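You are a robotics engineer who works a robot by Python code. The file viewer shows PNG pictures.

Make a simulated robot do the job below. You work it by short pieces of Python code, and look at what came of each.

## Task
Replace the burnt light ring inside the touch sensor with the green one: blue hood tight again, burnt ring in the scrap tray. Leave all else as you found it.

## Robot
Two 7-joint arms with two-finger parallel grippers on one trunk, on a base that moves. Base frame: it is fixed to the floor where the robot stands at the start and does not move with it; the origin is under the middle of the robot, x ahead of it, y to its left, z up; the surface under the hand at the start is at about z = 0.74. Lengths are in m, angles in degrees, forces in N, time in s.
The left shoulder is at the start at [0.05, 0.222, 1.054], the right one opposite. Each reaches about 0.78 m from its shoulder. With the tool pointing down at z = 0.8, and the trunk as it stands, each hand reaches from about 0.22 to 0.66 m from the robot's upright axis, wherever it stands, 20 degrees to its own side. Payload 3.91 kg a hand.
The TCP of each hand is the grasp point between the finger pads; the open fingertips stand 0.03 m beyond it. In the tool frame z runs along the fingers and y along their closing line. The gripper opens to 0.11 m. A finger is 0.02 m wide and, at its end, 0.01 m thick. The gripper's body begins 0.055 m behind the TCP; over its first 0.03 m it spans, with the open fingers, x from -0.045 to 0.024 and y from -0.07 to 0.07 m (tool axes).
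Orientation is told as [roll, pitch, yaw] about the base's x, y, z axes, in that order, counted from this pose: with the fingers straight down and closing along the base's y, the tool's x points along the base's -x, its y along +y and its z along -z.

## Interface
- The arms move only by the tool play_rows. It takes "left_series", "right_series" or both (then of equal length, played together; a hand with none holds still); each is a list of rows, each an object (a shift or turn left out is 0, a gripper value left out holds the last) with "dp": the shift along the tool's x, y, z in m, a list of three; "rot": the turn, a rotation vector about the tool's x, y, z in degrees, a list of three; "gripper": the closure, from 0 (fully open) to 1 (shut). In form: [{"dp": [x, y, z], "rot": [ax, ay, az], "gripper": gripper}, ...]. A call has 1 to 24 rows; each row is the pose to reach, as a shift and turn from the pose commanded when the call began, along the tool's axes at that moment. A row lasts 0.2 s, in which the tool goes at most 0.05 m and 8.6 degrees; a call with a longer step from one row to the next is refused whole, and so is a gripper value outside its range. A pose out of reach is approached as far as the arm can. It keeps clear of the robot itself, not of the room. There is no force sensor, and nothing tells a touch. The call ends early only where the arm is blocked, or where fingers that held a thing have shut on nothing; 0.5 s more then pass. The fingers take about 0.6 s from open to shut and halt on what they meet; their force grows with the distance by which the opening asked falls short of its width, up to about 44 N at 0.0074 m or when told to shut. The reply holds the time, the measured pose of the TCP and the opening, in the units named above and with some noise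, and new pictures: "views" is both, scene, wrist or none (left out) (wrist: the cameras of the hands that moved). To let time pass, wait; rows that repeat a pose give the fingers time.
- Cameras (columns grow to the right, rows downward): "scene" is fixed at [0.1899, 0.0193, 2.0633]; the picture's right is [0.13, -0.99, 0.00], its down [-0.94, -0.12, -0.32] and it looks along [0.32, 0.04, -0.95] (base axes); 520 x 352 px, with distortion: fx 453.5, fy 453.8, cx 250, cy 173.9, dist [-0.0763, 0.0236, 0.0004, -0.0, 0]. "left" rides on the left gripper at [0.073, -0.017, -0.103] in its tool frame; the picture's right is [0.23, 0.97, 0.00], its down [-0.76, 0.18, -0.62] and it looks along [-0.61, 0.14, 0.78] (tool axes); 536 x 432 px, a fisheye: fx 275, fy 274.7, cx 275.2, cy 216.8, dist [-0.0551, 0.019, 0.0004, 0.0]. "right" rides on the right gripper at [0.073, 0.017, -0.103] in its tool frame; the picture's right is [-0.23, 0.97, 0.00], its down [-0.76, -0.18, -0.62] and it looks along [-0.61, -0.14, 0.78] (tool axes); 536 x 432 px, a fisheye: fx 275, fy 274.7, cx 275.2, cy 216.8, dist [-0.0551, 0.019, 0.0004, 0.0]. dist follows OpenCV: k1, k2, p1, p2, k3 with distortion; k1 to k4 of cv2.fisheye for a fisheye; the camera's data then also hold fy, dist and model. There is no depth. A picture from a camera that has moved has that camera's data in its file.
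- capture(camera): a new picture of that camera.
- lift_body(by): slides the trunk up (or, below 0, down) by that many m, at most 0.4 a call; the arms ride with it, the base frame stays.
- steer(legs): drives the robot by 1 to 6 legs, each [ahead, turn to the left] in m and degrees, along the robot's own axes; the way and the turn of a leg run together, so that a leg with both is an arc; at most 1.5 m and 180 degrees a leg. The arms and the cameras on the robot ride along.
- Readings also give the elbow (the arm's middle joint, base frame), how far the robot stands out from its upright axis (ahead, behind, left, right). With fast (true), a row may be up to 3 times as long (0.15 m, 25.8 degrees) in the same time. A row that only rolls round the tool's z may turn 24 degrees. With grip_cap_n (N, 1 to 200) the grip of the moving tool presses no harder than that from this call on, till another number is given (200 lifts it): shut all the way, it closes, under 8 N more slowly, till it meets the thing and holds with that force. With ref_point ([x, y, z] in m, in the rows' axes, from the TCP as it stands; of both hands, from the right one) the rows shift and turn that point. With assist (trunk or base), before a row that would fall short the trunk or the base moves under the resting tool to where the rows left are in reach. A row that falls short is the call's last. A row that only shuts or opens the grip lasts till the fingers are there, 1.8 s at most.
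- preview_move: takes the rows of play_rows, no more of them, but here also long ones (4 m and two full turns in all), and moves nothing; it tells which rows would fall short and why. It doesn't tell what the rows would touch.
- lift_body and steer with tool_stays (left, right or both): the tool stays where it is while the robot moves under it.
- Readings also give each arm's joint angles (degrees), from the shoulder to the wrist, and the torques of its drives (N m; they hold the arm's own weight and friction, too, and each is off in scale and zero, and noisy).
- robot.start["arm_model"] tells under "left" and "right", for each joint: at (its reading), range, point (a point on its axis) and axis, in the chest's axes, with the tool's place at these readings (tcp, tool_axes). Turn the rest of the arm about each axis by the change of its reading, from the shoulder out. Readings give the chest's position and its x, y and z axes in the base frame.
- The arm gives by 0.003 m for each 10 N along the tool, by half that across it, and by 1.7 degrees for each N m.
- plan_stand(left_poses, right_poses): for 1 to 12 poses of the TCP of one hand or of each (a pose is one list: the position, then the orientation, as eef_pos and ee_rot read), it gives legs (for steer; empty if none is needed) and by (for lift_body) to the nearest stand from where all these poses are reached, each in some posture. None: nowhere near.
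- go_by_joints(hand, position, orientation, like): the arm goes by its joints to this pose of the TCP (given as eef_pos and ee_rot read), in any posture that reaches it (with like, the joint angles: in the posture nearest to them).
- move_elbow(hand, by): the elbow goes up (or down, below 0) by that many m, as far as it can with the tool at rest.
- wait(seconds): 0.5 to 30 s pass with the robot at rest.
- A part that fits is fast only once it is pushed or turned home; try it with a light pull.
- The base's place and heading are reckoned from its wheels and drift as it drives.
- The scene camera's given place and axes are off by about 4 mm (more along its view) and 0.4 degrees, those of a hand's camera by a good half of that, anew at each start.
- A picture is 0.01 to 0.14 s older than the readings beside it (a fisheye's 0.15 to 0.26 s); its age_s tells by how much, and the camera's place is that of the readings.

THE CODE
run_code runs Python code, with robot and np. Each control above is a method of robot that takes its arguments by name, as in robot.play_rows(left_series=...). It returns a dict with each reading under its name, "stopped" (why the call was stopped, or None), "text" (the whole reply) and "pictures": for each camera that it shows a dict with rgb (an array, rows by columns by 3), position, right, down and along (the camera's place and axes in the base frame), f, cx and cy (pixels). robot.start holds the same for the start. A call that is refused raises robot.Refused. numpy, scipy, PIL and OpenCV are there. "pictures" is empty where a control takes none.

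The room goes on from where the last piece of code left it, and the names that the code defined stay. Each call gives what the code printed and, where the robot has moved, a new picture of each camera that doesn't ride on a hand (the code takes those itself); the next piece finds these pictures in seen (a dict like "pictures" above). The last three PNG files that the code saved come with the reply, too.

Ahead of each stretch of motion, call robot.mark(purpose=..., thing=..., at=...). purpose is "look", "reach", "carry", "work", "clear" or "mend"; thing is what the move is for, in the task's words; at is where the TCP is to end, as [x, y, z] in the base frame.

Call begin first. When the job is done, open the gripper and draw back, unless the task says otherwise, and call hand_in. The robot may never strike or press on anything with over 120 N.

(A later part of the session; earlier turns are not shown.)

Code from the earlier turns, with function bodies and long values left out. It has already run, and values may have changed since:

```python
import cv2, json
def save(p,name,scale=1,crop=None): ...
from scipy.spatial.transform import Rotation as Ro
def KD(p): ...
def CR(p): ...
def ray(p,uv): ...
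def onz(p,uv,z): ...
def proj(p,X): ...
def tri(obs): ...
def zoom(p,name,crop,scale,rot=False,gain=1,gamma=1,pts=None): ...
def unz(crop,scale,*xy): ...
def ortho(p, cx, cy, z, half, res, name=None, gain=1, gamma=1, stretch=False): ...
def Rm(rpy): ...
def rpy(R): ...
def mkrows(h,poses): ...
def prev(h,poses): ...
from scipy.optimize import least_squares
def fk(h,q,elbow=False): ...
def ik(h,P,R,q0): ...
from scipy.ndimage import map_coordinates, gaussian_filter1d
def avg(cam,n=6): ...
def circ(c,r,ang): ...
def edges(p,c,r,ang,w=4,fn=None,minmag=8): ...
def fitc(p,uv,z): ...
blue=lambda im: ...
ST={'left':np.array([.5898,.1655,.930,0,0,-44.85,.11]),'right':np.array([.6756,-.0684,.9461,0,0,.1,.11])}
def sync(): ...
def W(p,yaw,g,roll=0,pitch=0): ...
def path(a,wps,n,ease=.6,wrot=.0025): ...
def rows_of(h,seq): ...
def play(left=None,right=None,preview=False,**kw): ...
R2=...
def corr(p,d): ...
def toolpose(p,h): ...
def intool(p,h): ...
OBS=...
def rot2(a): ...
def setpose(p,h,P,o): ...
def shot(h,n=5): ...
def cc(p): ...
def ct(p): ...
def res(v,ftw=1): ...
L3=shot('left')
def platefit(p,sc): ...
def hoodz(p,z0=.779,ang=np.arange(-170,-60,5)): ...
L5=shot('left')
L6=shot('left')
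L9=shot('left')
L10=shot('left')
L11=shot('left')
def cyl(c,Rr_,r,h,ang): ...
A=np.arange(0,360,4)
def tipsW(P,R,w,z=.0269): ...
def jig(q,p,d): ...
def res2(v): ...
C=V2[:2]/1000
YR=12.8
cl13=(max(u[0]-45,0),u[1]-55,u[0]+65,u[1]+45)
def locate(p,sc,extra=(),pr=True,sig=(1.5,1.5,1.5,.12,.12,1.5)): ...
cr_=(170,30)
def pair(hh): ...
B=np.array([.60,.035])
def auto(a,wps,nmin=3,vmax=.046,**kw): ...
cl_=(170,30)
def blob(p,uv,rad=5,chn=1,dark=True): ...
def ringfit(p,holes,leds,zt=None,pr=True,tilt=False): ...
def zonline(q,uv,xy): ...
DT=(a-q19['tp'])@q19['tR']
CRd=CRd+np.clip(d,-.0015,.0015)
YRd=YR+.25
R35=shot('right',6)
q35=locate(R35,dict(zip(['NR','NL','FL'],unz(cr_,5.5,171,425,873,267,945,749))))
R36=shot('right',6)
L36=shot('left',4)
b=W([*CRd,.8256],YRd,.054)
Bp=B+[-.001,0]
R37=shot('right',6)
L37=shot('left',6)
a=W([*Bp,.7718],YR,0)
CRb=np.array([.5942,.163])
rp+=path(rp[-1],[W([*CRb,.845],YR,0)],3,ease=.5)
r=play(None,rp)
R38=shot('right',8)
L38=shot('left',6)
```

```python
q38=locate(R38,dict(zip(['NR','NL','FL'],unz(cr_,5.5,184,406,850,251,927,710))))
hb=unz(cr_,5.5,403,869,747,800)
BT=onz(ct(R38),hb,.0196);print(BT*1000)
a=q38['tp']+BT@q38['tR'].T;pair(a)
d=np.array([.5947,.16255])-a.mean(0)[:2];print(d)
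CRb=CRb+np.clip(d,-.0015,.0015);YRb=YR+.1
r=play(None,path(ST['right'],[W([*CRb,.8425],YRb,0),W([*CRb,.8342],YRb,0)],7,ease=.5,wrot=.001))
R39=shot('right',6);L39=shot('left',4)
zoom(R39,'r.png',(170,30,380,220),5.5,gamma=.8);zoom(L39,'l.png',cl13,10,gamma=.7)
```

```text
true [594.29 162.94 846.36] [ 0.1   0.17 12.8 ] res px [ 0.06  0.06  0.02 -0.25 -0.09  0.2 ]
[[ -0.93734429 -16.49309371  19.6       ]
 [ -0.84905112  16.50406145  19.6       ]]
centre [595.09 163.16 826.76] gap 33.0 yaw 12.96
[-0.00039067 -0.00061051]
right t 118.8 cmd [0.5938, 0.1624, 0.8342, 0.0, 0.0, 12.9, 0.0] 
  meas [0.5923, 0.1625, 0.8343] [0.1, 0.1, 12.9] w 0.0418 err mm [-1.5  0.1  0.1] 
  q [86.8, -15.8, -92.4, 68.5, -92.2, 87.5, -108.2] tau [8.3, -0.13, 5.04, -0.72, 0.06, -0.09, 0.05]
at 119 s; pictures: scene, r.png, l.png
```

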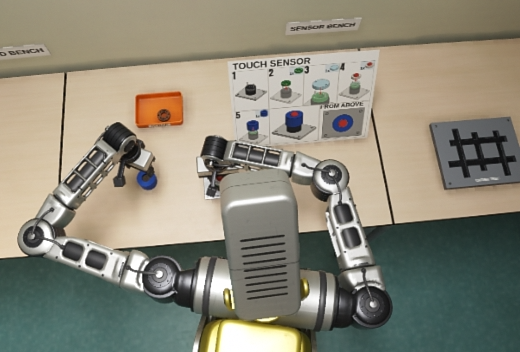

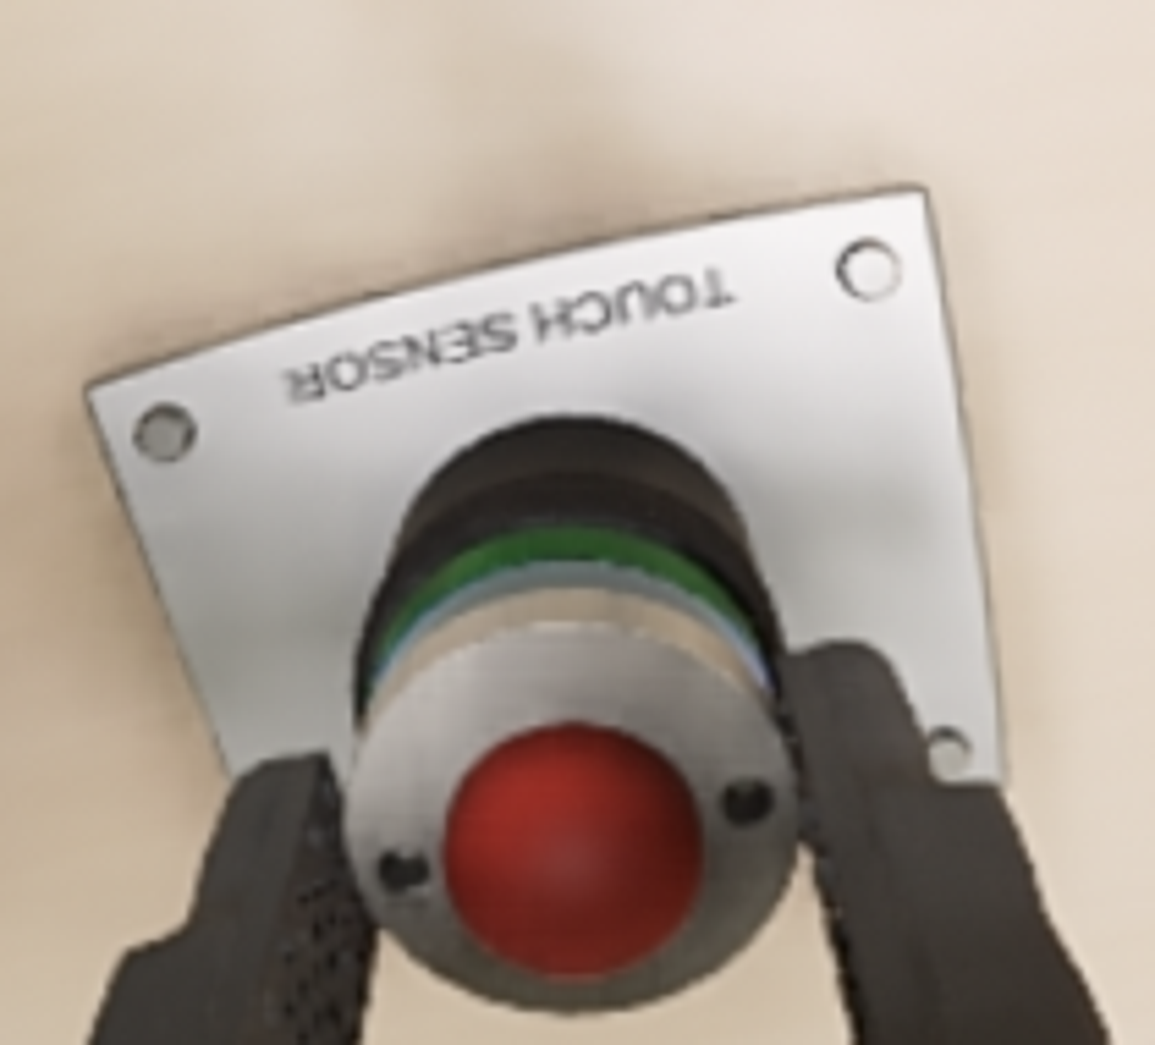

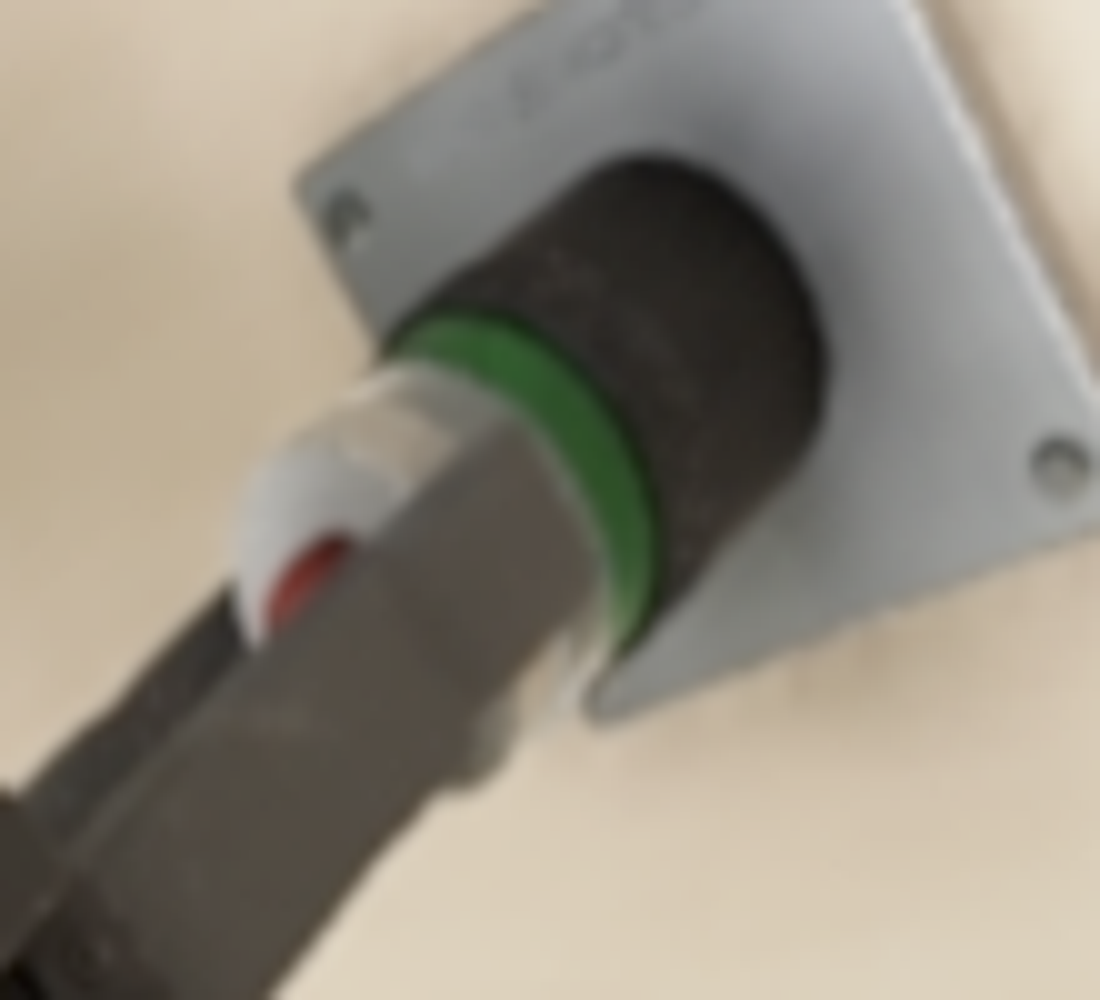

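```python
q39=locate(R39,dict(zip(['NR','NL','FL'],unz(cr_,5.5,165,432,869,269,946,752))));pair(q39['tp']+BT@q39['tR'].T)
q=cc(L39);c0=onz(q,[280,128],.7808)
ee=edges(q,c0,.0277,np.arange(0,360,6),3);v,s_=fitc(q,ee,.7808);print(v,s_,len(ee))
Hc=v[:2]+[.0006,.0008]
robot.mark(purpose='reach',thing='blue hood',at=[*v[:2],.779])
b=W([*CRb,.8342],YRb,.056)
rp=[b,b]+path(b,[W([*CRb,.866],YRb,.058),W([.59,.11,.885],YR,.06),W([.565,-.07,.895],12.5,.064)],12,ease=.8)
lp=path(ST['left'],[W([*Hc,.84],32,.076),W([*Hc,.815],40,.074),W([*Hc,.779],40,.07)],14,ease=.8,wrot=.0016)
r=play(lp,rp,grip_cap_n=200)
L40=shot('left',6);R40=shot('right',8)
pts=np.vstack([proj(ct(L40),cyl([0,0,-.002],np.eye(3),r_,h_,A)) for r_,h_ in((.0275,0),(.0275,.038),(.0125,0))])
zoom(L40,'l.png',(195,105,360,260),6,gamma=.6,pts=pts);zoom(R40,'r.png',(425,108,536,215),9,gamma=.7)
```

```text
true [593.71 162.59 834.44] [ 0.08  0.1  12.87] res px [ 0.06  0.14  0.13 -0.17 -0.19  0.05]
centre [594.54 162.81 814.84] gap 33.0 yaw 13.02
[0.57473456 0.38793619 0.02769957] 0.5667421215745345 59
left t 122.0 cmd [0.5753, 0.3887, 0.779, 0.0, 0.0, 40.0, 0.07] 
  meas [0.5745, 0.3871, 0.779] [0.0, 0.4, 39.8] w 0.07 err mm [-0.8 -1.6  0. ] 
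  q [76.9, 81.9, -92.5, 111.9, 82.8, -76.6, 70.6] tau [7.58, 1.84, 6.01, 1.27, 0.05, -0.04, 0.15]
right t 122.0 cmd [0.565, -0.07, 0.895, 0.0, 0.0, 12.5, 0.064] 
  meas [0.5637, -0.0705, 0.8945] [0.0, -0.3, 12.8] w 0.0648 err mm [-1.3 -0.5 -0.5] 
  q [91.8, 30.7, -85.7, 118.3, -86.5, 93.8, -104.9] tau [8.82, -0.43, 5.53, -0.96, 0.15, 0.1, 0.12]
at 122 s; pictures: scene, l.png, r.png
```

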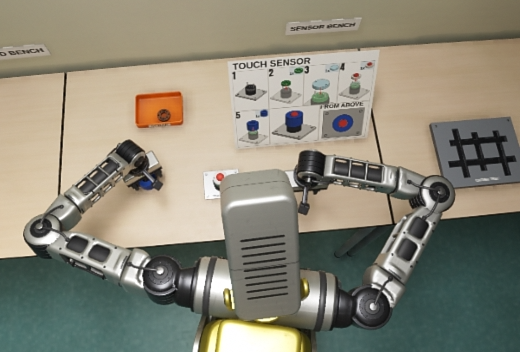

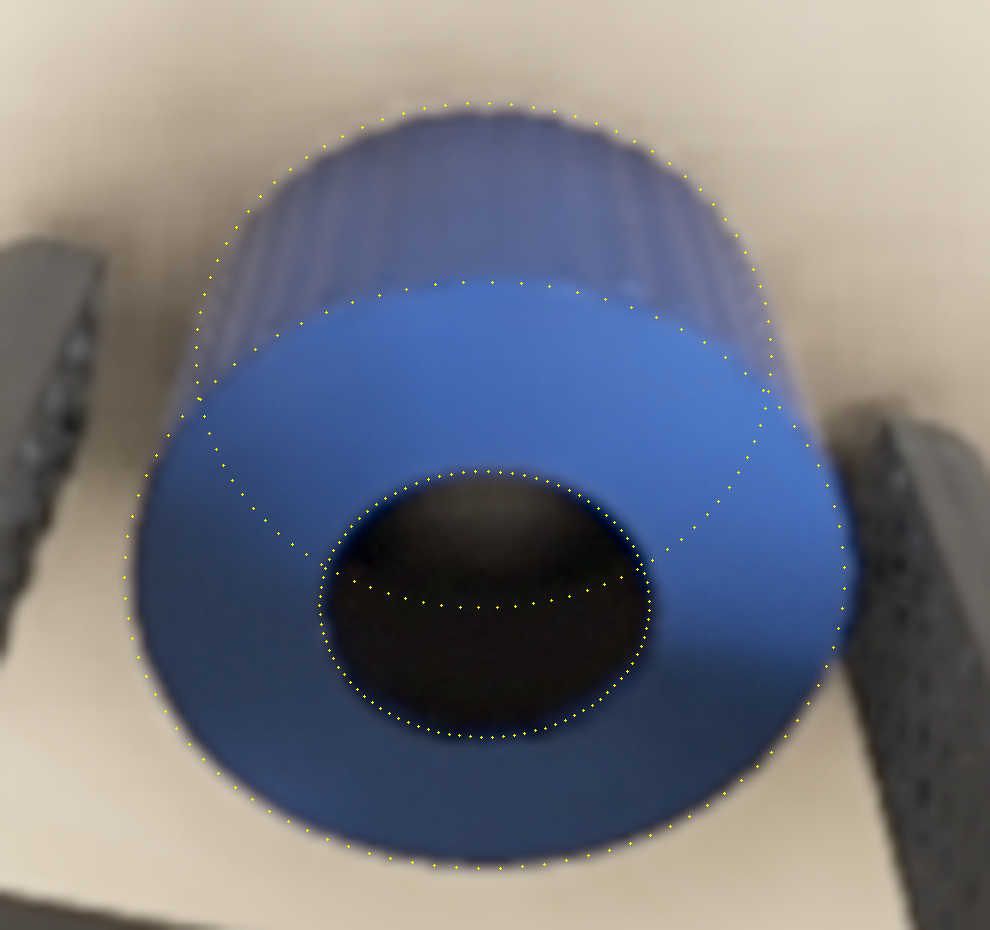

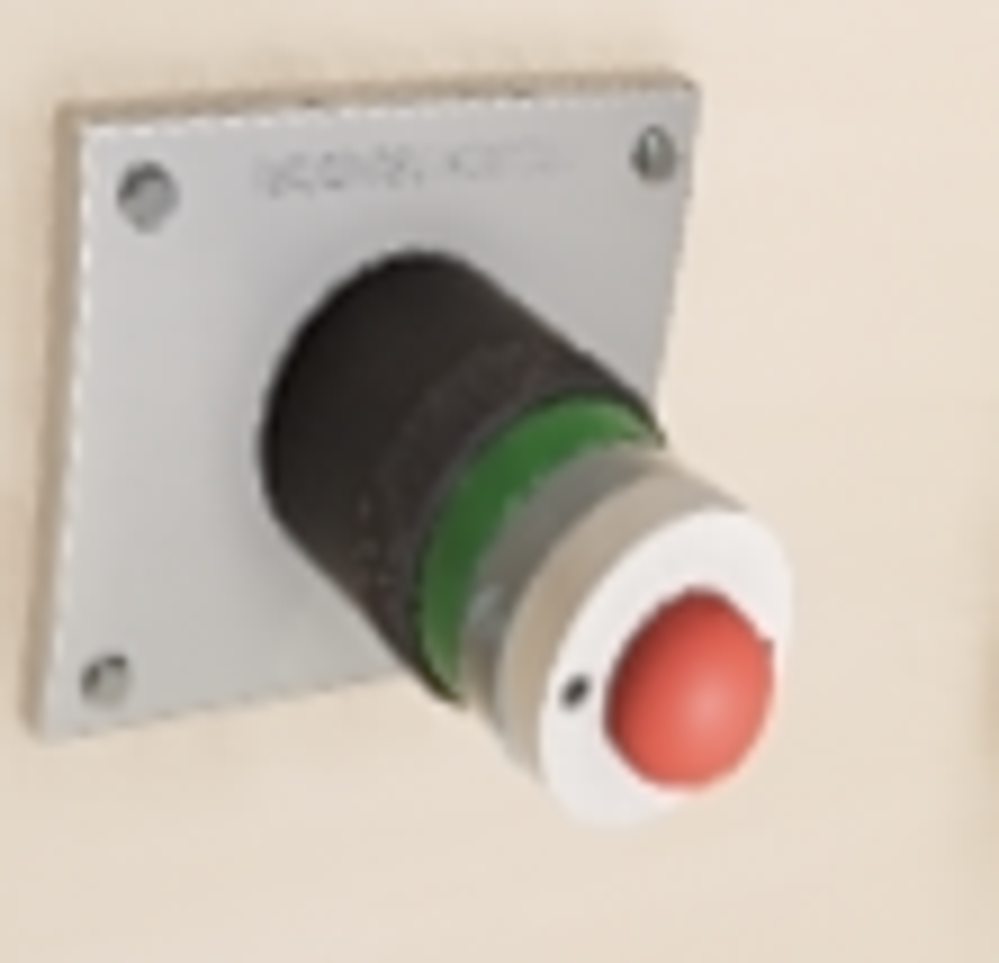

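```python
robot.mark(purpose='carry',thing='blue hood',at=[*C,.822])
CL=np.array([.5952,.1633])
a=W([*Hc,.779],40,0)
lp=[a]+path(a,[W([*Hc,.81],44,0),W([.58,.33,.868],60,0),W([.593,.19,.882],88,0),W([*CL,.876],94,0)],14,ease=.7,wrot=.001)
lp+=path(lp[-1],[W([*CL,.858],94,0)],3,ease=.5)
r=play(lp,grip_cap_n=200)
L41=shot('left',8);R41=shot('right',8)
pts=np.vstack([proj(ct(L41),cyl([0,0,-.002],np.eye(3),r_,h_,A)) for r_,h_ in((.0275,0),(.0275,.038),(.0125,0))])
zoom(L41,'l.png',(170,30,380,260),5.5,gamma=.7,pts=pts);zoom(R41,'r.png',(425,108,536,235),9,gamma=.7)
```

```text
left t 126.2 cmd [0.5952, 0.1633, 0.858, 0.0, 0.0, 94.0, 0.0] 
  meas [0.5939, 0.1619, 0.8578] [0.2, 0.2, 93.9] w 0.0552 err mm [-1.3 -1.4 -0.2] 
  q [86.3, 47.6, -86.9, 118.3, 88.2, -91.3, 164.5] tau [10.66, 0.86, 6.19, 0.76, -0.01, 0.08, 0.06]
at 126 s; pictures: scene, l.png, r.png
```

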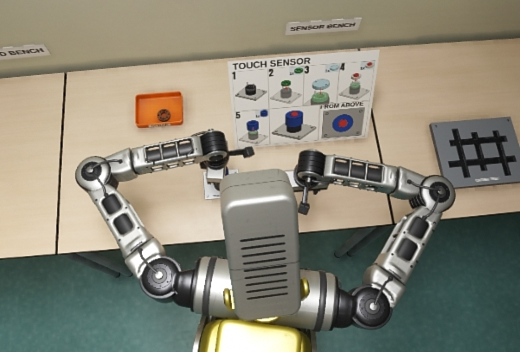

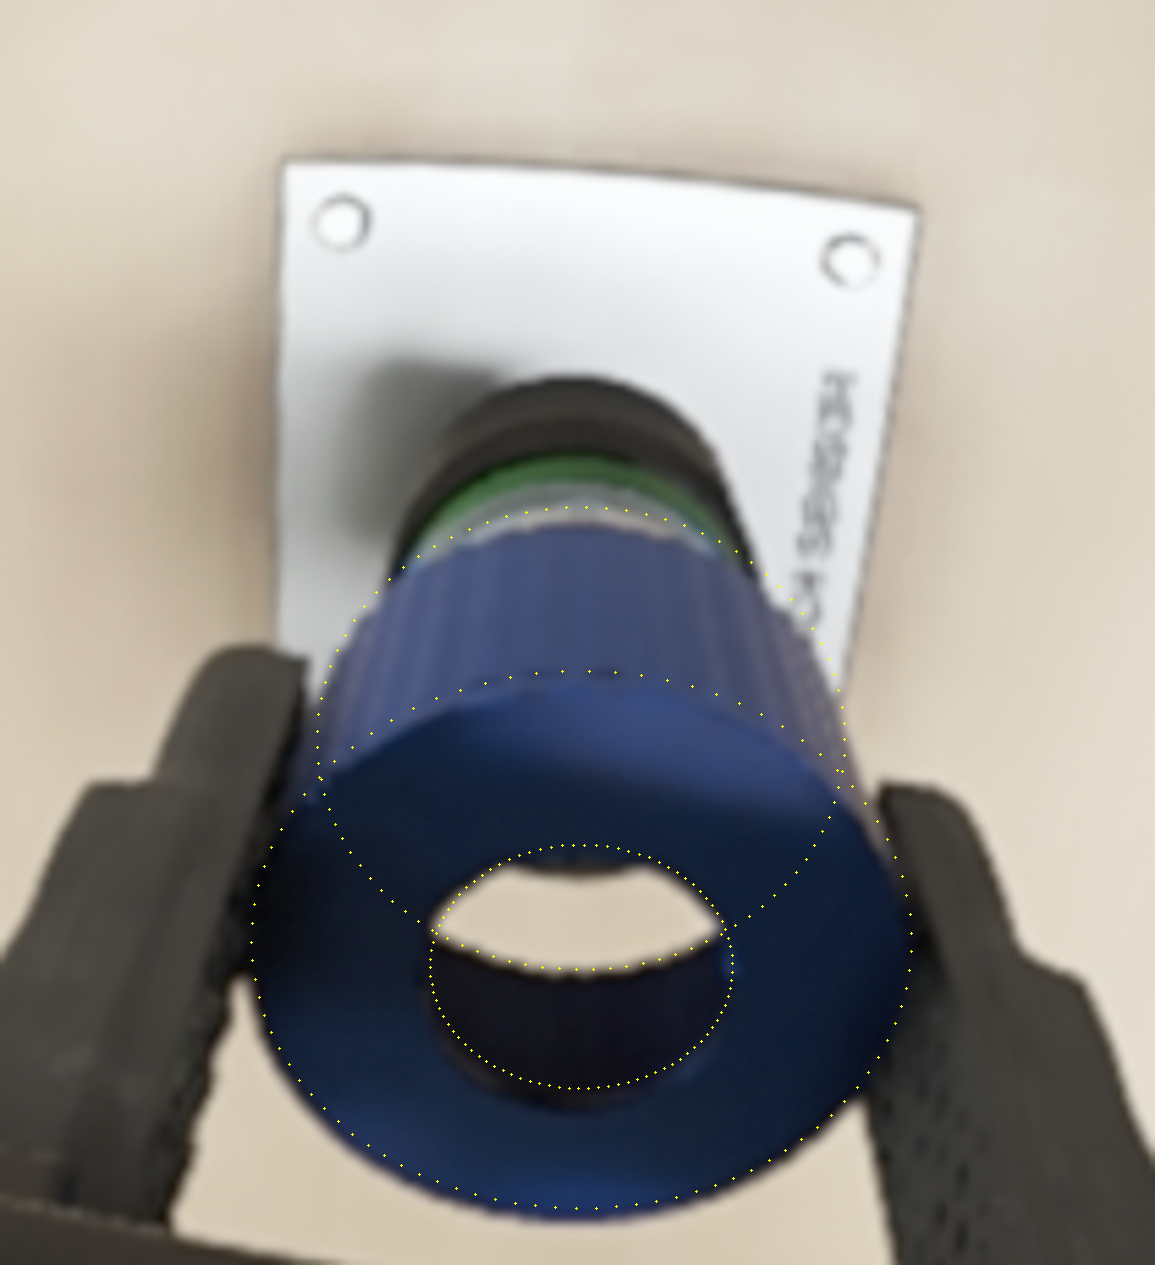

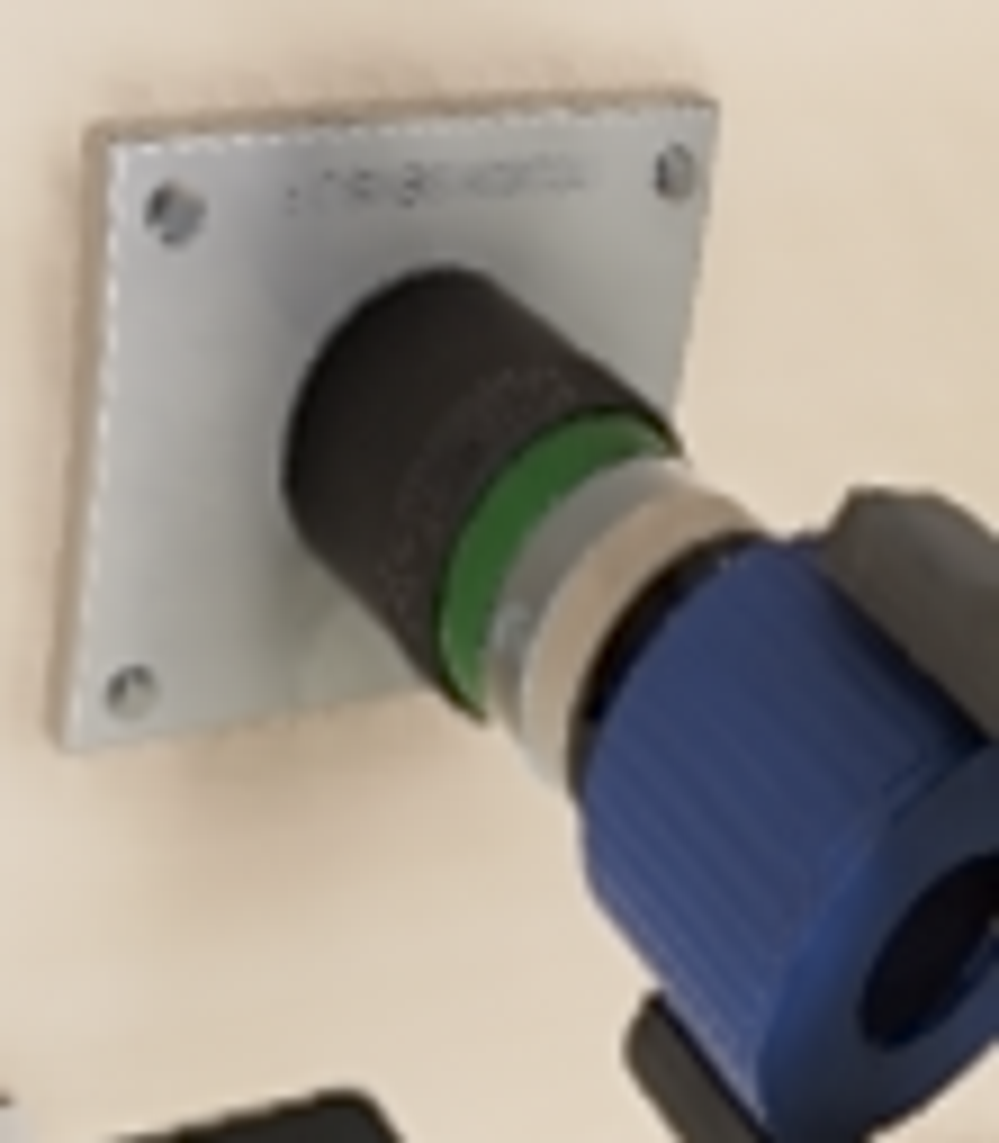

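```python
def hoodfit(p,c0=(0,0,-2),show=None):
    q=ct(p);v=np.r_[c0,0.]
    arcs=[(.0277,0,np.arange(125,215,4),8),(.0277,0,np.arange(-65,45,4),1.2),(.0277,.0375,np.arange(-60,35,3),3)]
    for it in range(3):
        R=Ro.from_rotvec([0,v[3],0],degrees=True).as_matrix();E=[]
        for r_,h_,ang,mm in arcs:
            c=v[:3]/1000+R@[0,0,h_];E.append(edges(q,c,r_,ang,4 if it==0 else 2.5,minmag=mm))
        def f(v):
            R=Ro.from_rotvec([0,v[3],0],degrees=True).as_matrix();o=[];n=R[:,2]
            for (r_,h_,ang,mm),e in zip(arcs,E):
                if len(e)==0:continue
                c=v[:3]/1000+n*h_;d=ray(q,e);t=((c-q['position'])@n)/(d@n);X=q['position']+d*t[:,None]
                o+=list((np.linalg.norm(X-c,axis=1)-r_)*1000)
            return np.array(o)
        s=least_squares(f,v,loss='soft_l1',f_scale=.15);v=s.x
    print('hood in tool',v.round(2),[len(e) for e in E],np.median(np.abs(s.fun)).round(2));return v
for p in(L3,L5,L6,L9,L10,L11,L40):hoodfit(p)
vh=hoodfit(L41)
q41=locate(L41,dict(zip(['FR','NR'],unz(cl_,5.5,342,223,851,261))))
Rh=Ro.from_rotvec([0,vh[3],0],degrees=True).as_matrix()
print('top',(q41['tp']+q41['tR']@vh[:3]/1000)*1000,'bottom',(q41['tp']+q41['tR']@(vh[:3]/1000+Rh@[0,0,.0375]))*1000)
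qr41=locate(R41,dict(zip(['NR','NL','FR'],unz((425,108),9,175,213,675,171,131,690))))
pts=np.vstack([proj(qr41,circ([*C,z],.0277,np.arange(0,360,5))) for z in(.8225,.860)])
zoom(R41,'r.png',(470,150,536,240),12,gamma=.7,pts=pts)
```

```text
hood in tool [ 0.56 -0.11 -1.68  0.38] [23, 26, 32] 0.09
hood in tool [ 0.81 -0.18 -1.8   0.09] [23, 28, 28] 0.06
hood in tool [ 0.73 -0.08 -1.74  0.15] [23, 27, 30] 0.14
hood in tool [ 0.47 -0.19 -1.24  0.33] [23, 25, 30] 0.13
hood in tool [ 0.26 -0.18 -2.62  0.09] [23, 28, 30] 0.11
hood in tool [ 1.   -0.24 -1.22  1.28] [23, 26, 25] 0.26
hood in tool [-0.48  0.51 -0.99 -0.73] [23, 27, 32] 0.07
hood in tool [-1.48 -0.07 -2.3  -0.28] [23, 28, 28] 0.11
true [594.2  162.86 858.75] [ 0.19  0.19 94.39] res px [-0.04  0.01  0.03  0.01]
top [594.16978681 164.35037837 861.04859928] bottom [594.03848159 164.39451227 823.54885513]
true [564.14 -70.16 894.73] [-0.09 -0.25 12.81] res px [-0.06 -0.13 -0.08  0.07  0.15  0.1 ]
at 126 s; pictures: r.png
```

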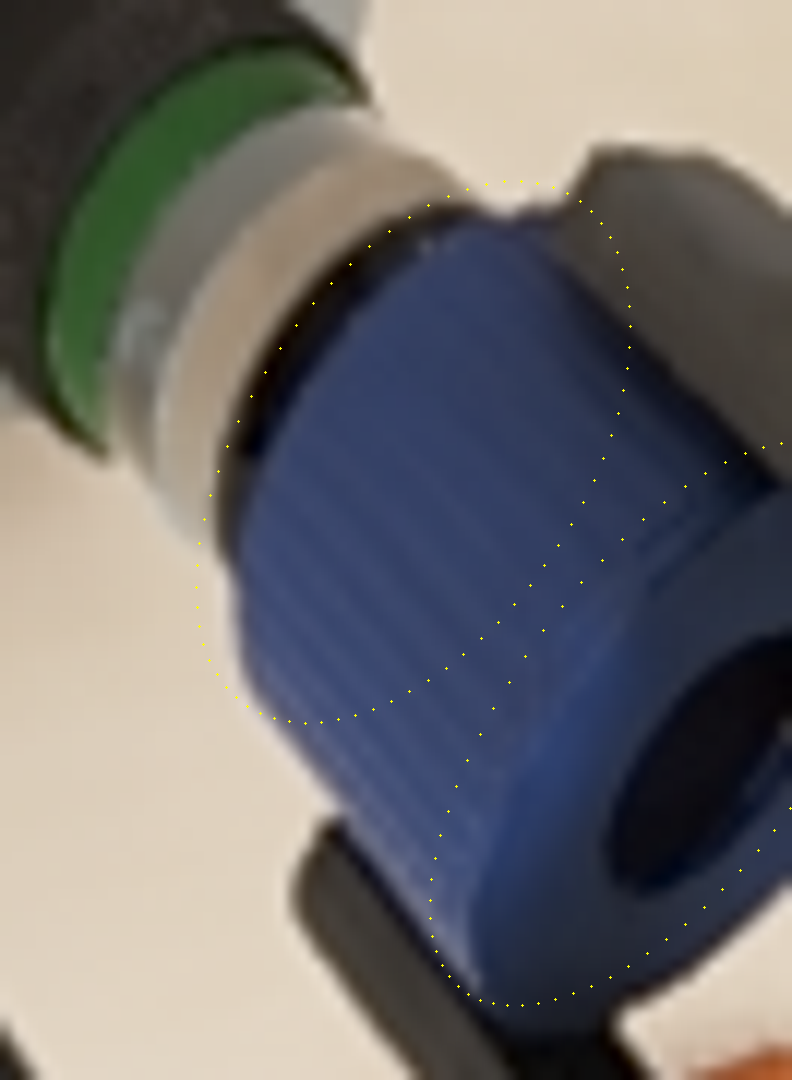

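```python
pts=np.vstack([proj(qr41,circ([.5941,.1644,z],.0277,np.arange(0,360,5))) for z in(.8235,.861)]+[proj(qr41,circ([*C,z],.021,np.arange(-200,-30,5))) for z in(.788,.797,.806,.815)])
zoom(R41,'r.png',(470,150,536,240),12,gamma=.7,pts=pts)
pts=np.vstack([proj(q41,circ([*C,z],.021,np.arange(-150,0,5))) for z in(.788,.797,.806)]+[proj(q41,circ([*C,.815],.021,np.arange(60,150,5))),proj(q41,circ([.5941,.1644,.8235],.0277,np.arange(-150,0,5)))])
zoom(L41,'l.png',(225,90,325,215),9,gamma=.7,pts=pts)
qr2=locate(R2,OBS[2][2]);pts=np.vstack([proj(qr2,circ([*C,z],.0277,np.arange(0,360,5))) for z in(.7803,.8178)])
zoom(R2,'r2.png',(455,130,536,220),12,gamma=.7,pts=pts)
```

```text
true [567.36 -71.2  894.28] [-0.11 -0.25 12.86] res px [ 0.01 -0.05 -0.07 -0.04  0.05  0.12]
at 126 s; pictures: r.png, l.png, r2.png
```

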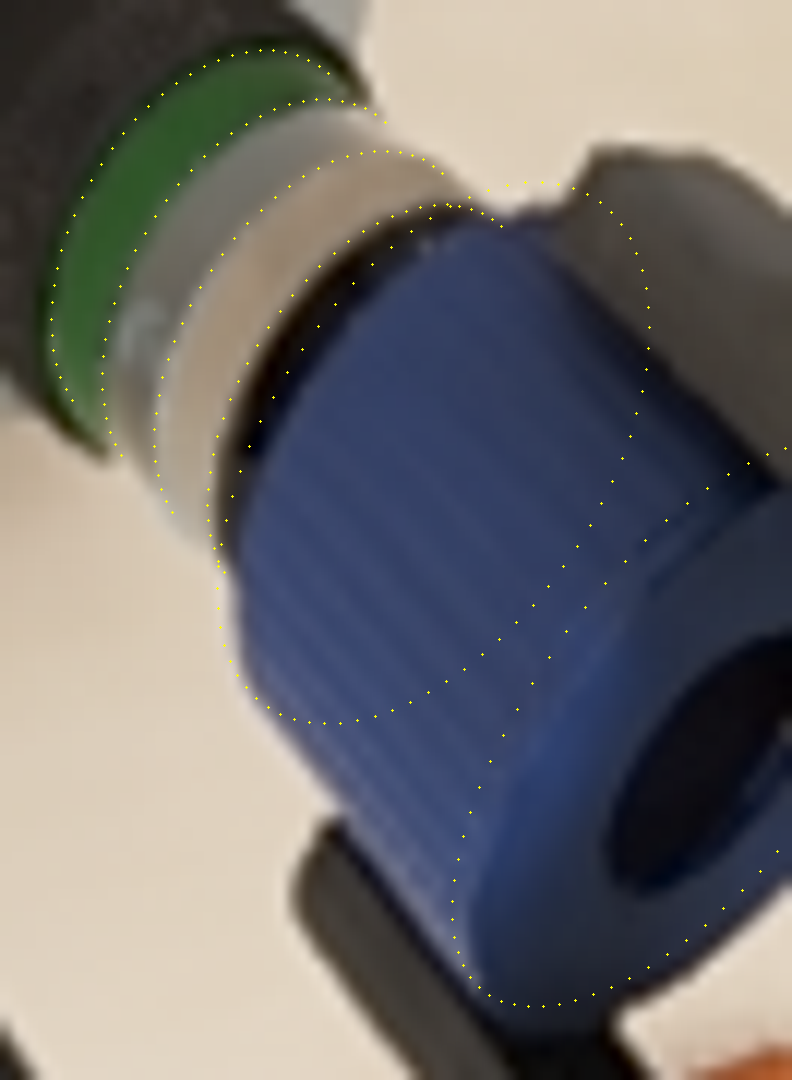

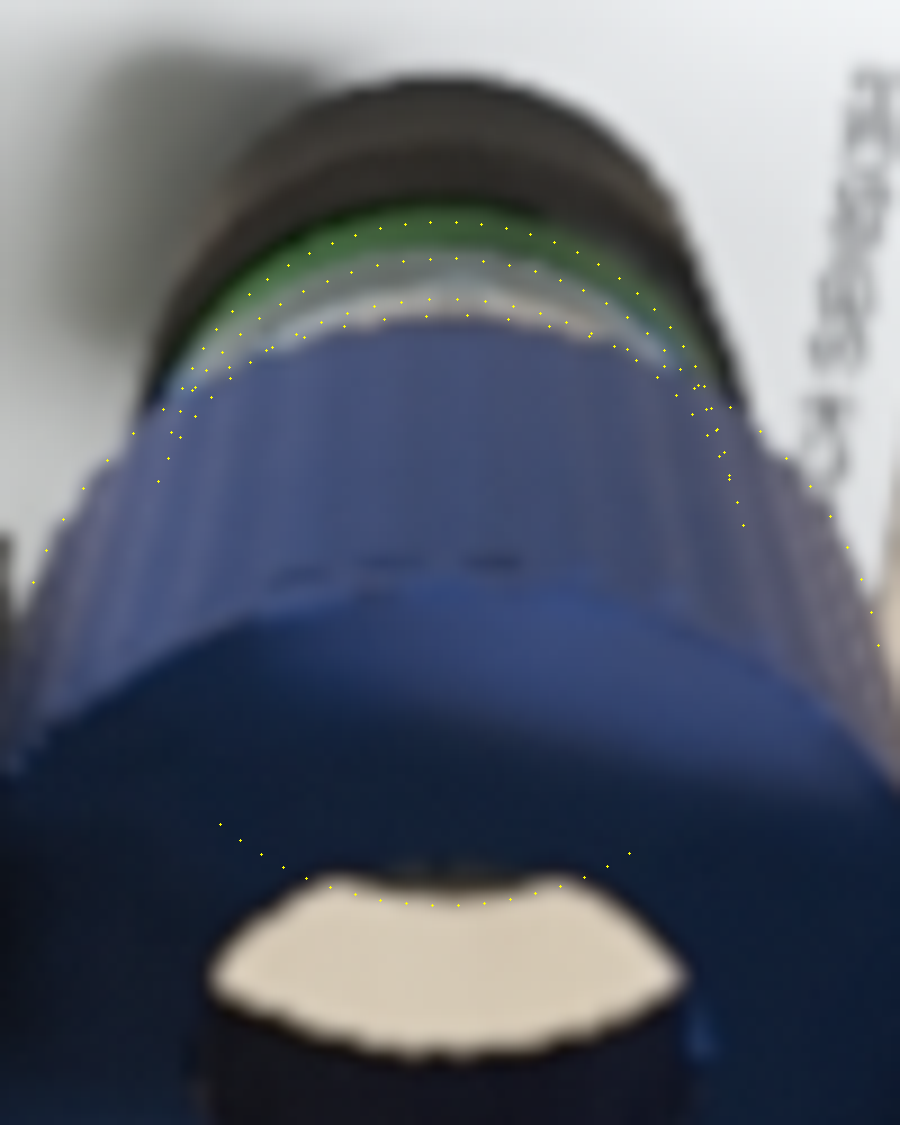

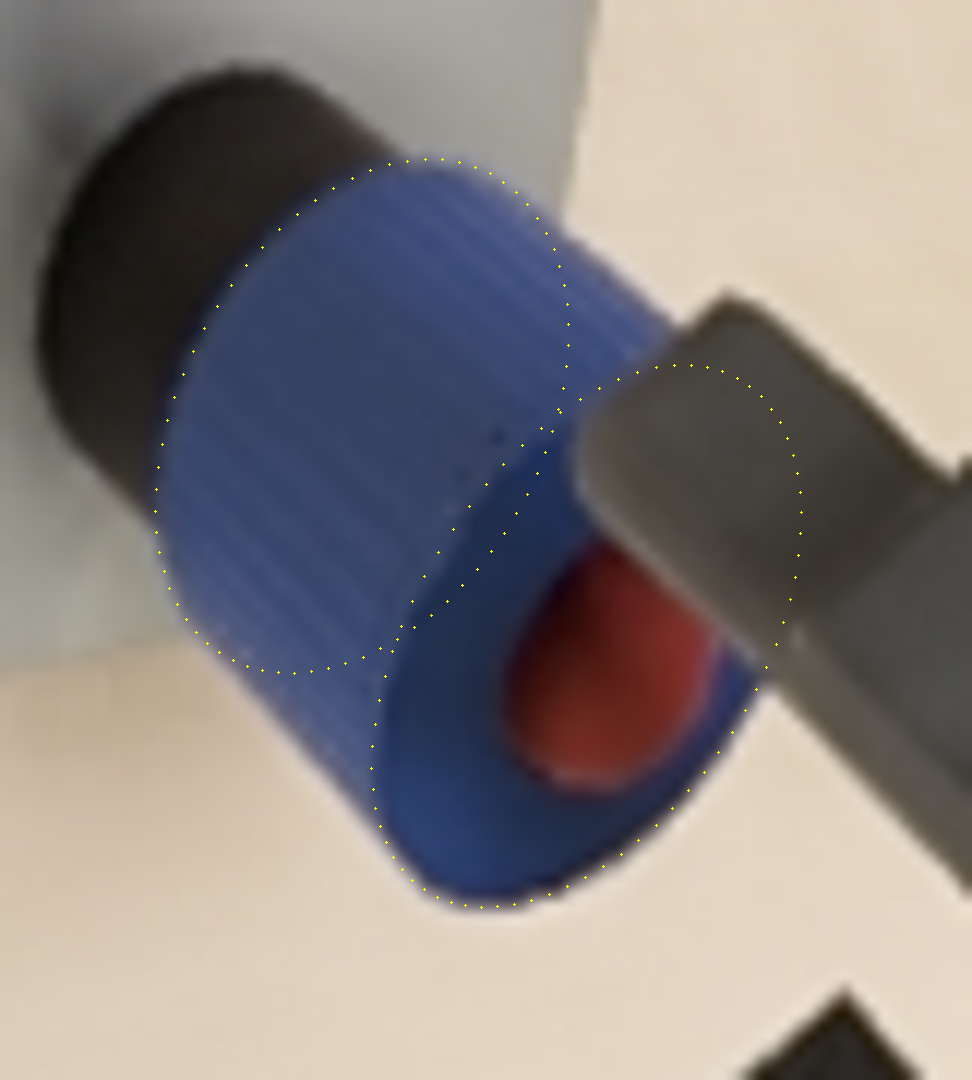

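```python
AX=np.array([.5953,.1626]);ECC=.0015
def HW(z,yaw,g=0,e=None):
    e=ECC if e is None else e;t=np.radians(yaw);return W([*(AX-e*np.array([np.cos(t),np.sin(t)])),z],yaw,g)
r=play(path(ST['left'],[HW(.853,94),HW(.8198,94)],10,ease=.8))
L42=shot('left',6);R42=shot('right',6)
hoodfit(L42,(-1.5,0,-2.3))
def hoodz(p,z0=.783,q=None,ang=np.arange(-165,-65,5)):
    img=np.asarray(p['rgb'],float);b=img[...,2]-img[...,0];zs=np.arange(z0-.008,z0+.008,.0001);o=[]
    # register the picture to R41 by the plate's screws
    g0=np.float32(np.asarray(R41['rgb'])[...,1]);g1=np.float32(img[...,1]);sh=[]
    for u,v in unz((425,108),9,175,213,131,690).astype(int):
        M=np.float32([[1,0,u-7],[0,1,v-7]])
        try:
            _,M=cv2.findTransformECC(g0[v-7:v+8,u-7:u+8].copy(),g1,M,cv2.MOTION_TRANSLATION,(3,50,1e-4),None,3);sh.append(M[:,2]-[u-7,v-7])
        except cv2.error: pass
    sh=np.mean(sh,0) if sh else np.zeros(2)
    for a in ang:
        uv=proj(qr41,np.c_[np.tile(circ([*C,0],.0277,[a])[0,:2],(len(zs),1)),zs])+sh*.85
        g=gaussian_filter1d(map_coordinates(b,uv[:,::-1].T,order=1),12,order=1,mode='nearest');o.append(zs[g.argmax()])
    o=(np.array(o)*1000).round(1);print('shift',sh.round(2),o,'median',np.median(o));return np.median(o)
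hoodz(R42,.787)
zoom(L42,'l.png',(150,30,400,280),4,gamma=.7);zoom(R42,'r.png',(425,108,536,215),9,gamma=.7)
```

```text
left t 128.4 cmd [0.5954, 0.1611, 0.8198, 0.0, 0.0, 94.0, 0.0] 
  meas [0.5947, 0.1608, 0.8219] [0.1, 0.1, 94.0] w 0.0552 err mm [-0.7 -0.3  2.1] 
  q [81.9, 46.9, -89.3, 117.5, 82.8, -87.8, 164.6] tau [8.14, -0.36, 4.57, 2.18, 0.2, 0.76, 0.13]
hood in tool [-1.42 -0.14 -2.59  0.17] [23, 27, 30] 0.09
shift [ 0.68 -0.17] [786.3 786.6 786.7 787.  787.  787.  787.1 787.2 787.2 787.1 787.  786.7 786.7 786.8 786.8 786.8 787.1 786.8 786.7 786.8] median 786.8
at 128 s; pictures: scene, l.png, r.png
```

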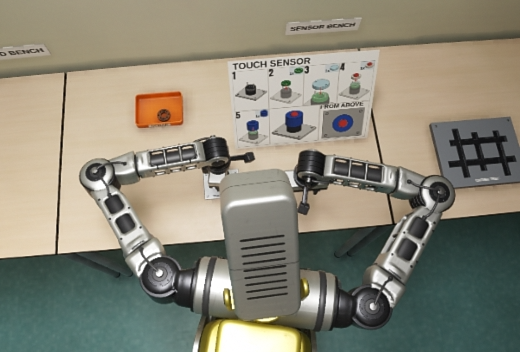

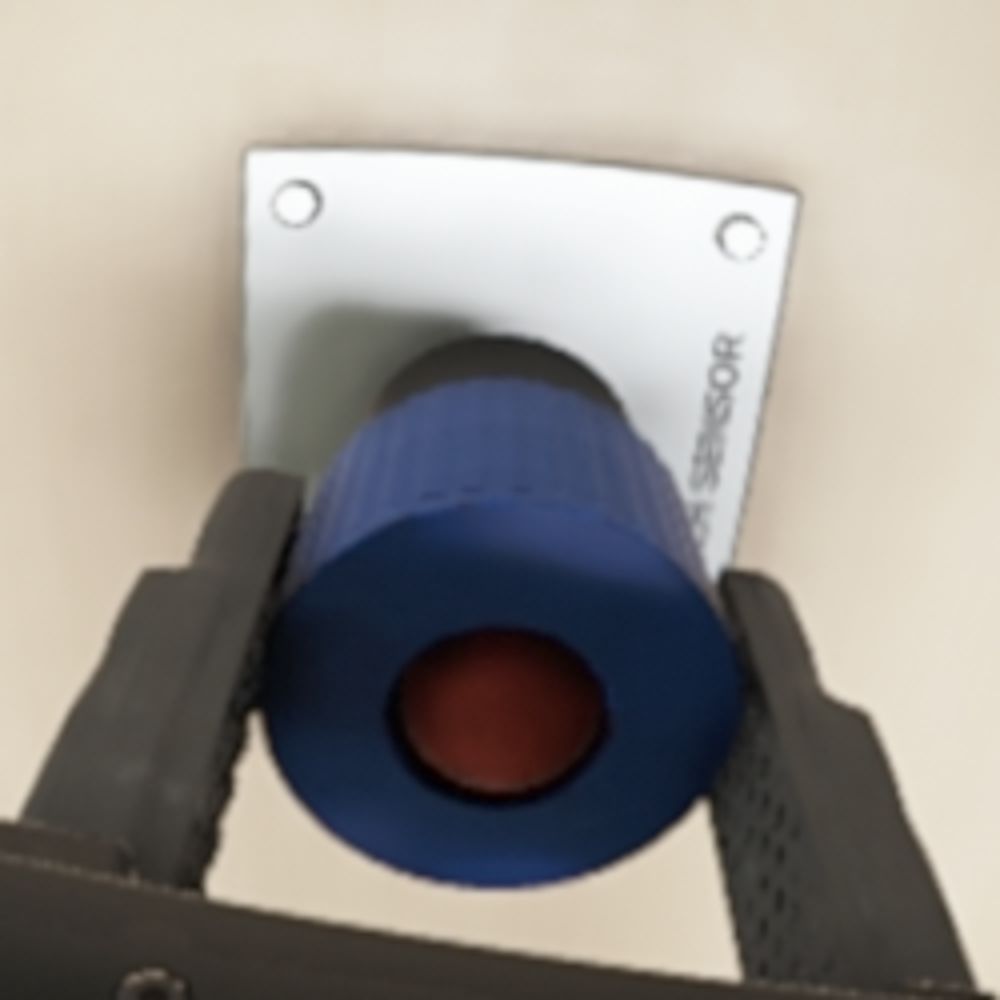

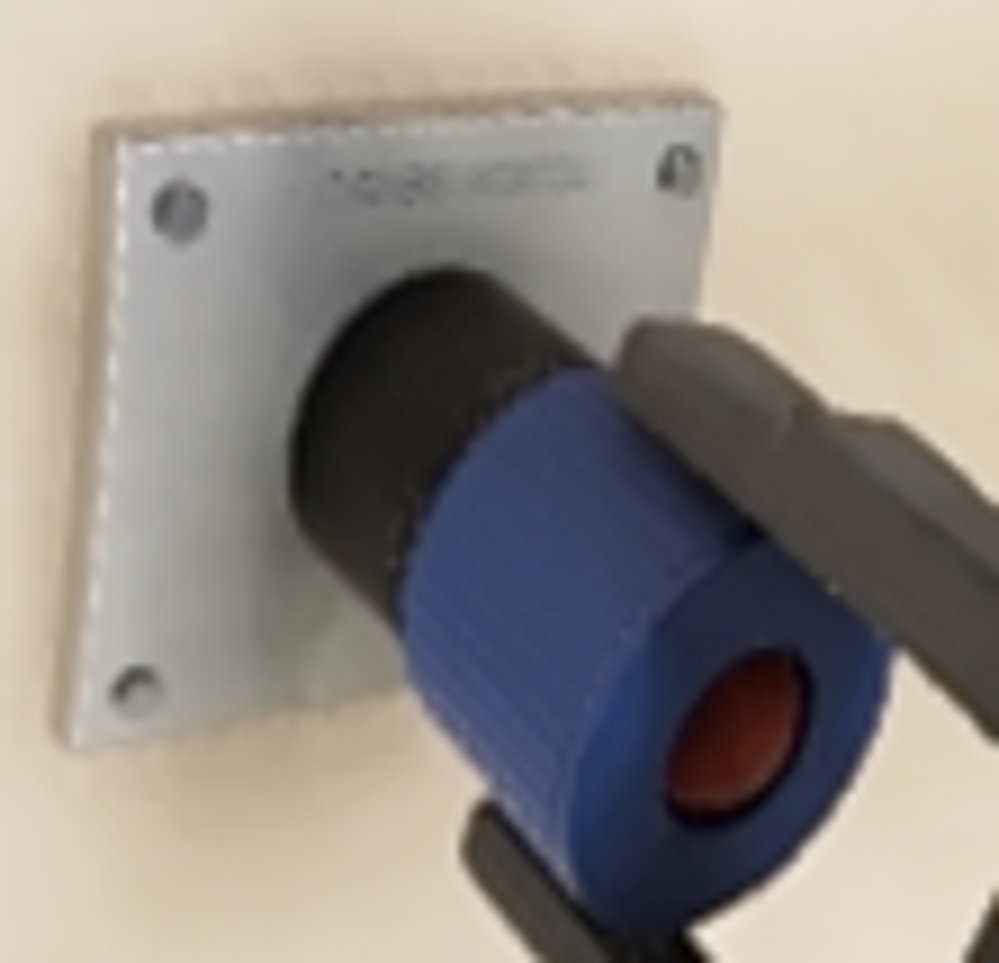

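```python
robot.mark(purpose='work',thing='blue hood',at=[*C,.816])
def helix(y0,y1,z0,n,e=None,ease=.1):
    t=np.arange(1,n+1)/n;t=(1-ease)*t+ease*(3*t*t-2*t**3);return [HW(z0+(y1-y0)*k/180*.001,y0+(y1-y0)*k,0,e) for k in t]
AX=np.array([.5951,.1628])
r=play(helix(94,-66,.8198,20))
R43=shot('right',5);L43=shot('left',4);hz=hoodz(R43,.786);hoodfit(L43,(-1.5,0,-2.3))
zoom(L43,'l.png',(150,30,400,280),4,gamma=.7);zoom(R43,'r.png',(425,108,536,215),9,gamma=.7)
```

```text
left t 132.8 cmd [0.5945, 0.1642, 0.8189, 0.0, 0.0, -66.0, 0.0] 
  meas [0.5938, 0.1644, 0.8199] [0.2, 0.1, -65.7] w 0.0552 err mm [-0.7  0.2  1. ] 
  q [85.7, 47.5, -93.7, 118.0, 84.0, -85.5, 5.0] tau [8.67, -1.84, 5.38, 2.12, 0.7, 1.2, 0.03]
shift [ 0.64 -0.13] [789.4 787.1 788.3 792.4 783.9 785.  785.5 785.6 785.6 785.7 785.9 785.8 785.6 785.6 785.5 785.4 785.2 785.2 785.3 784.9] median 785.6
hood in tool [-1.42 -0.18 -2.5   0.05] [23, 27, 29] 0.1
at 133 s; pictures: scene, l.png, r.png
```

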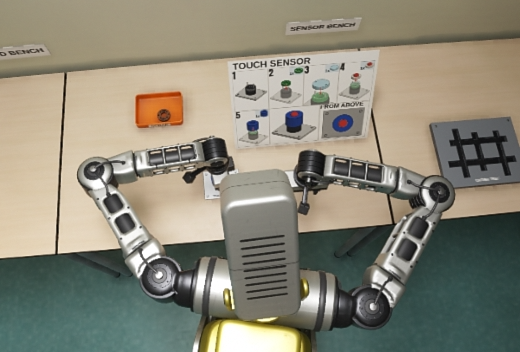

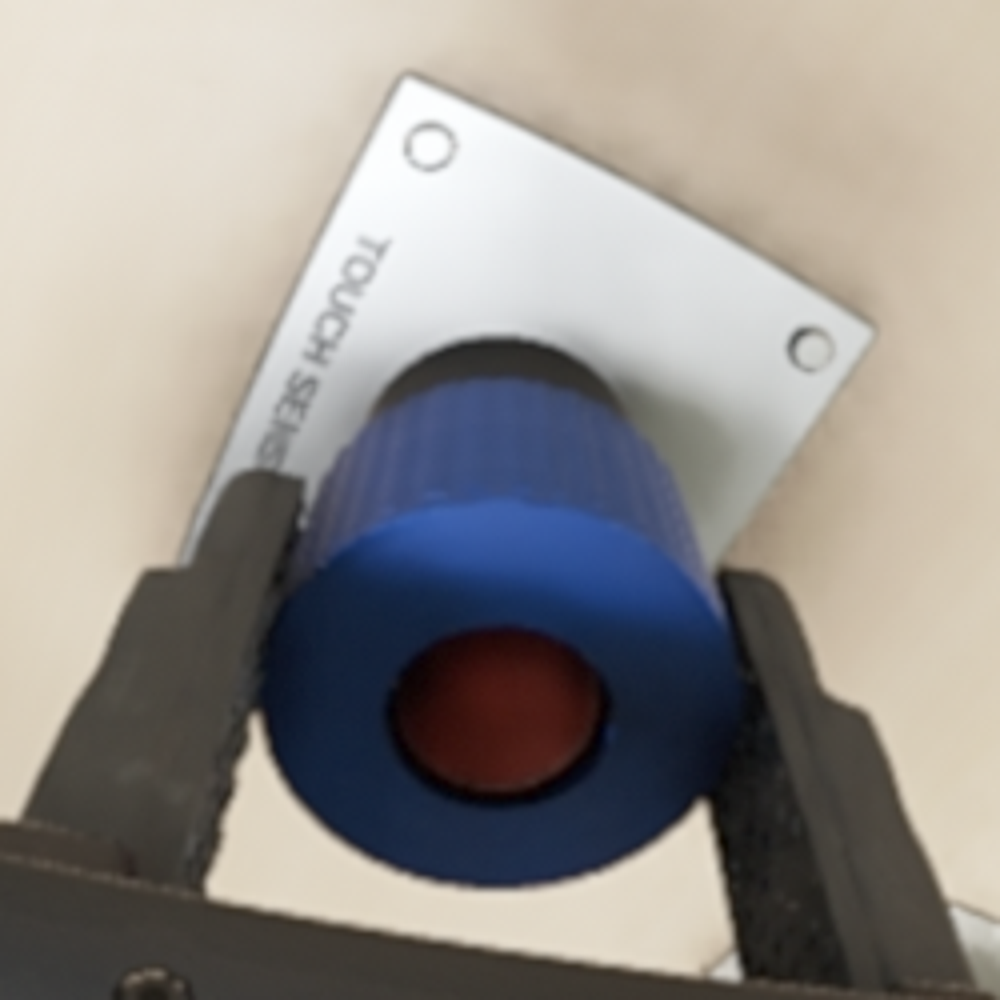

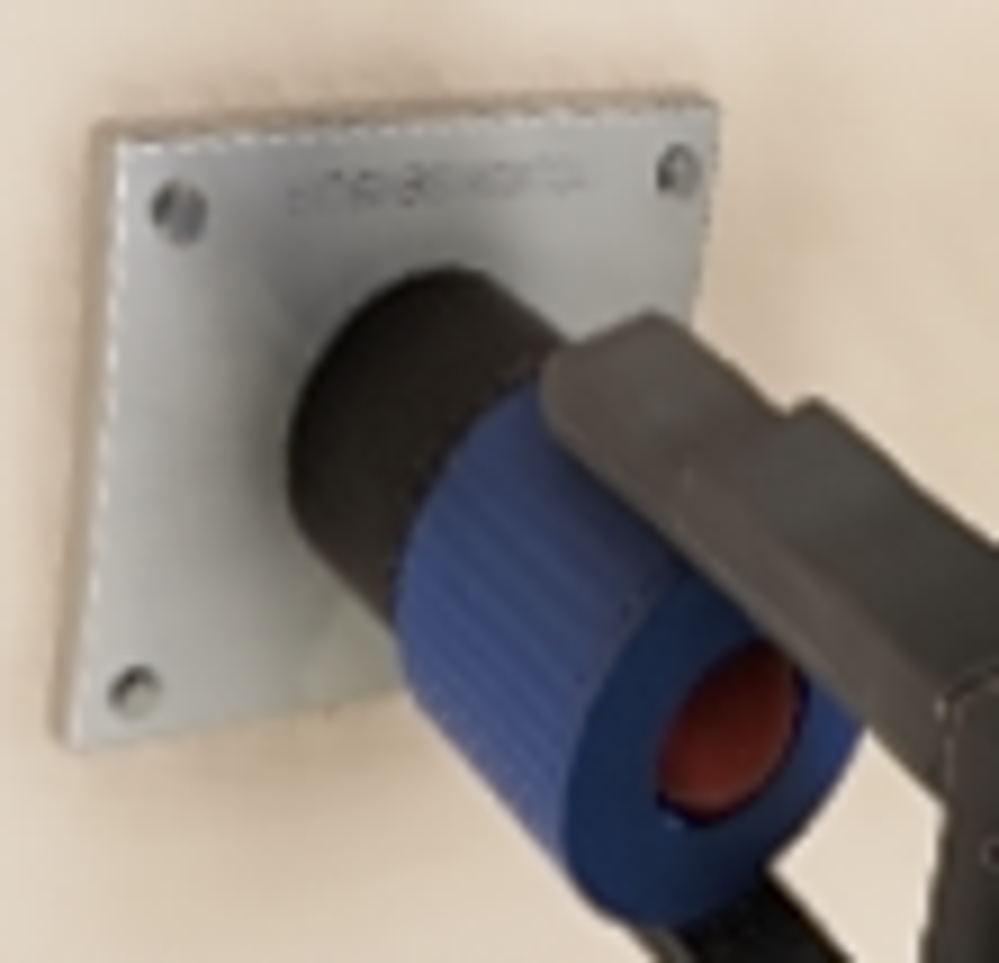

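```python
AX=np.array([.5949,.1632])
r=play(helix(-66,-226,.8192,20))
R44=shot('right',5);hz=hoodz(R44,.785);TOT=320
CL=np.array([.5948,.1633])
def rewind(z,y1=94):
    y0=ST['left'][5];o=ST['left'].copy();o[6]=.07;a=W([*CL,z],y0+6,.07)
    n=int(np.ceil((y1-y0-6)/21.3))
    return play([o,a]+path(a,[W([*CL,z],y1,.07)],n,ease=.25)+[W([*CL,z],y1,0)])
def stroke(y1):
    y0=ST['left'][5];z=ST['left'][2]+(y1-y0)/180*.001*.6;a=W([*CL,z],y0-8,0)
    n=int(np.ceil((y0-8-y1)/21.3))
    return play([a]+path(a,[W([*CL,z],y1,0)],n,ease=.25))
if hz<785.3 and not r['stopped']:
    r=rewind(.8198);r=stroke(-226);TOT+=320
    R45=shot('right',5);hz=hoodz(R45,.783)
L45=shot('left',4);hoodfit(L45)
zoom(L45,'l.png',(150,30,400,280),4,gamma=.7);zoom(shot('right',3),'r.png',(425,108,536,215),9,gamma=.7)
```

```text
left t 137.1 cmd [0.5959, 0.1621, 0.8183, 0.0, 0.0, -226.0, 0.0] 
  meas [0.5964, 0.162, 0.8193] [0.1, 0.1, 134.5] w 0.0552 err mm [ 0.5 -0.1  1. ] 
  q [89.6, 46.7, -98.3, 117.3, 85.9, -82.3, -154.8] tau [9.42, -0.93, 5.35, 1.86, 0.32, 0.49, 0.11]
shift [ 1.   -0.29] [785.8 786.5 787.2 787.3 788.4 789.7 788.4 788.4 790.6 789.7 791.9 783.4 784.5 784.7 784.6 784.6 784.6 784.8 784.6 784.3] median 786.15
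hood in tool [-1.49 -0.15 -2.6   0.44] [23, 28, 31] 0.09
at 137 s; pictures: scene, l.png, r.png
```

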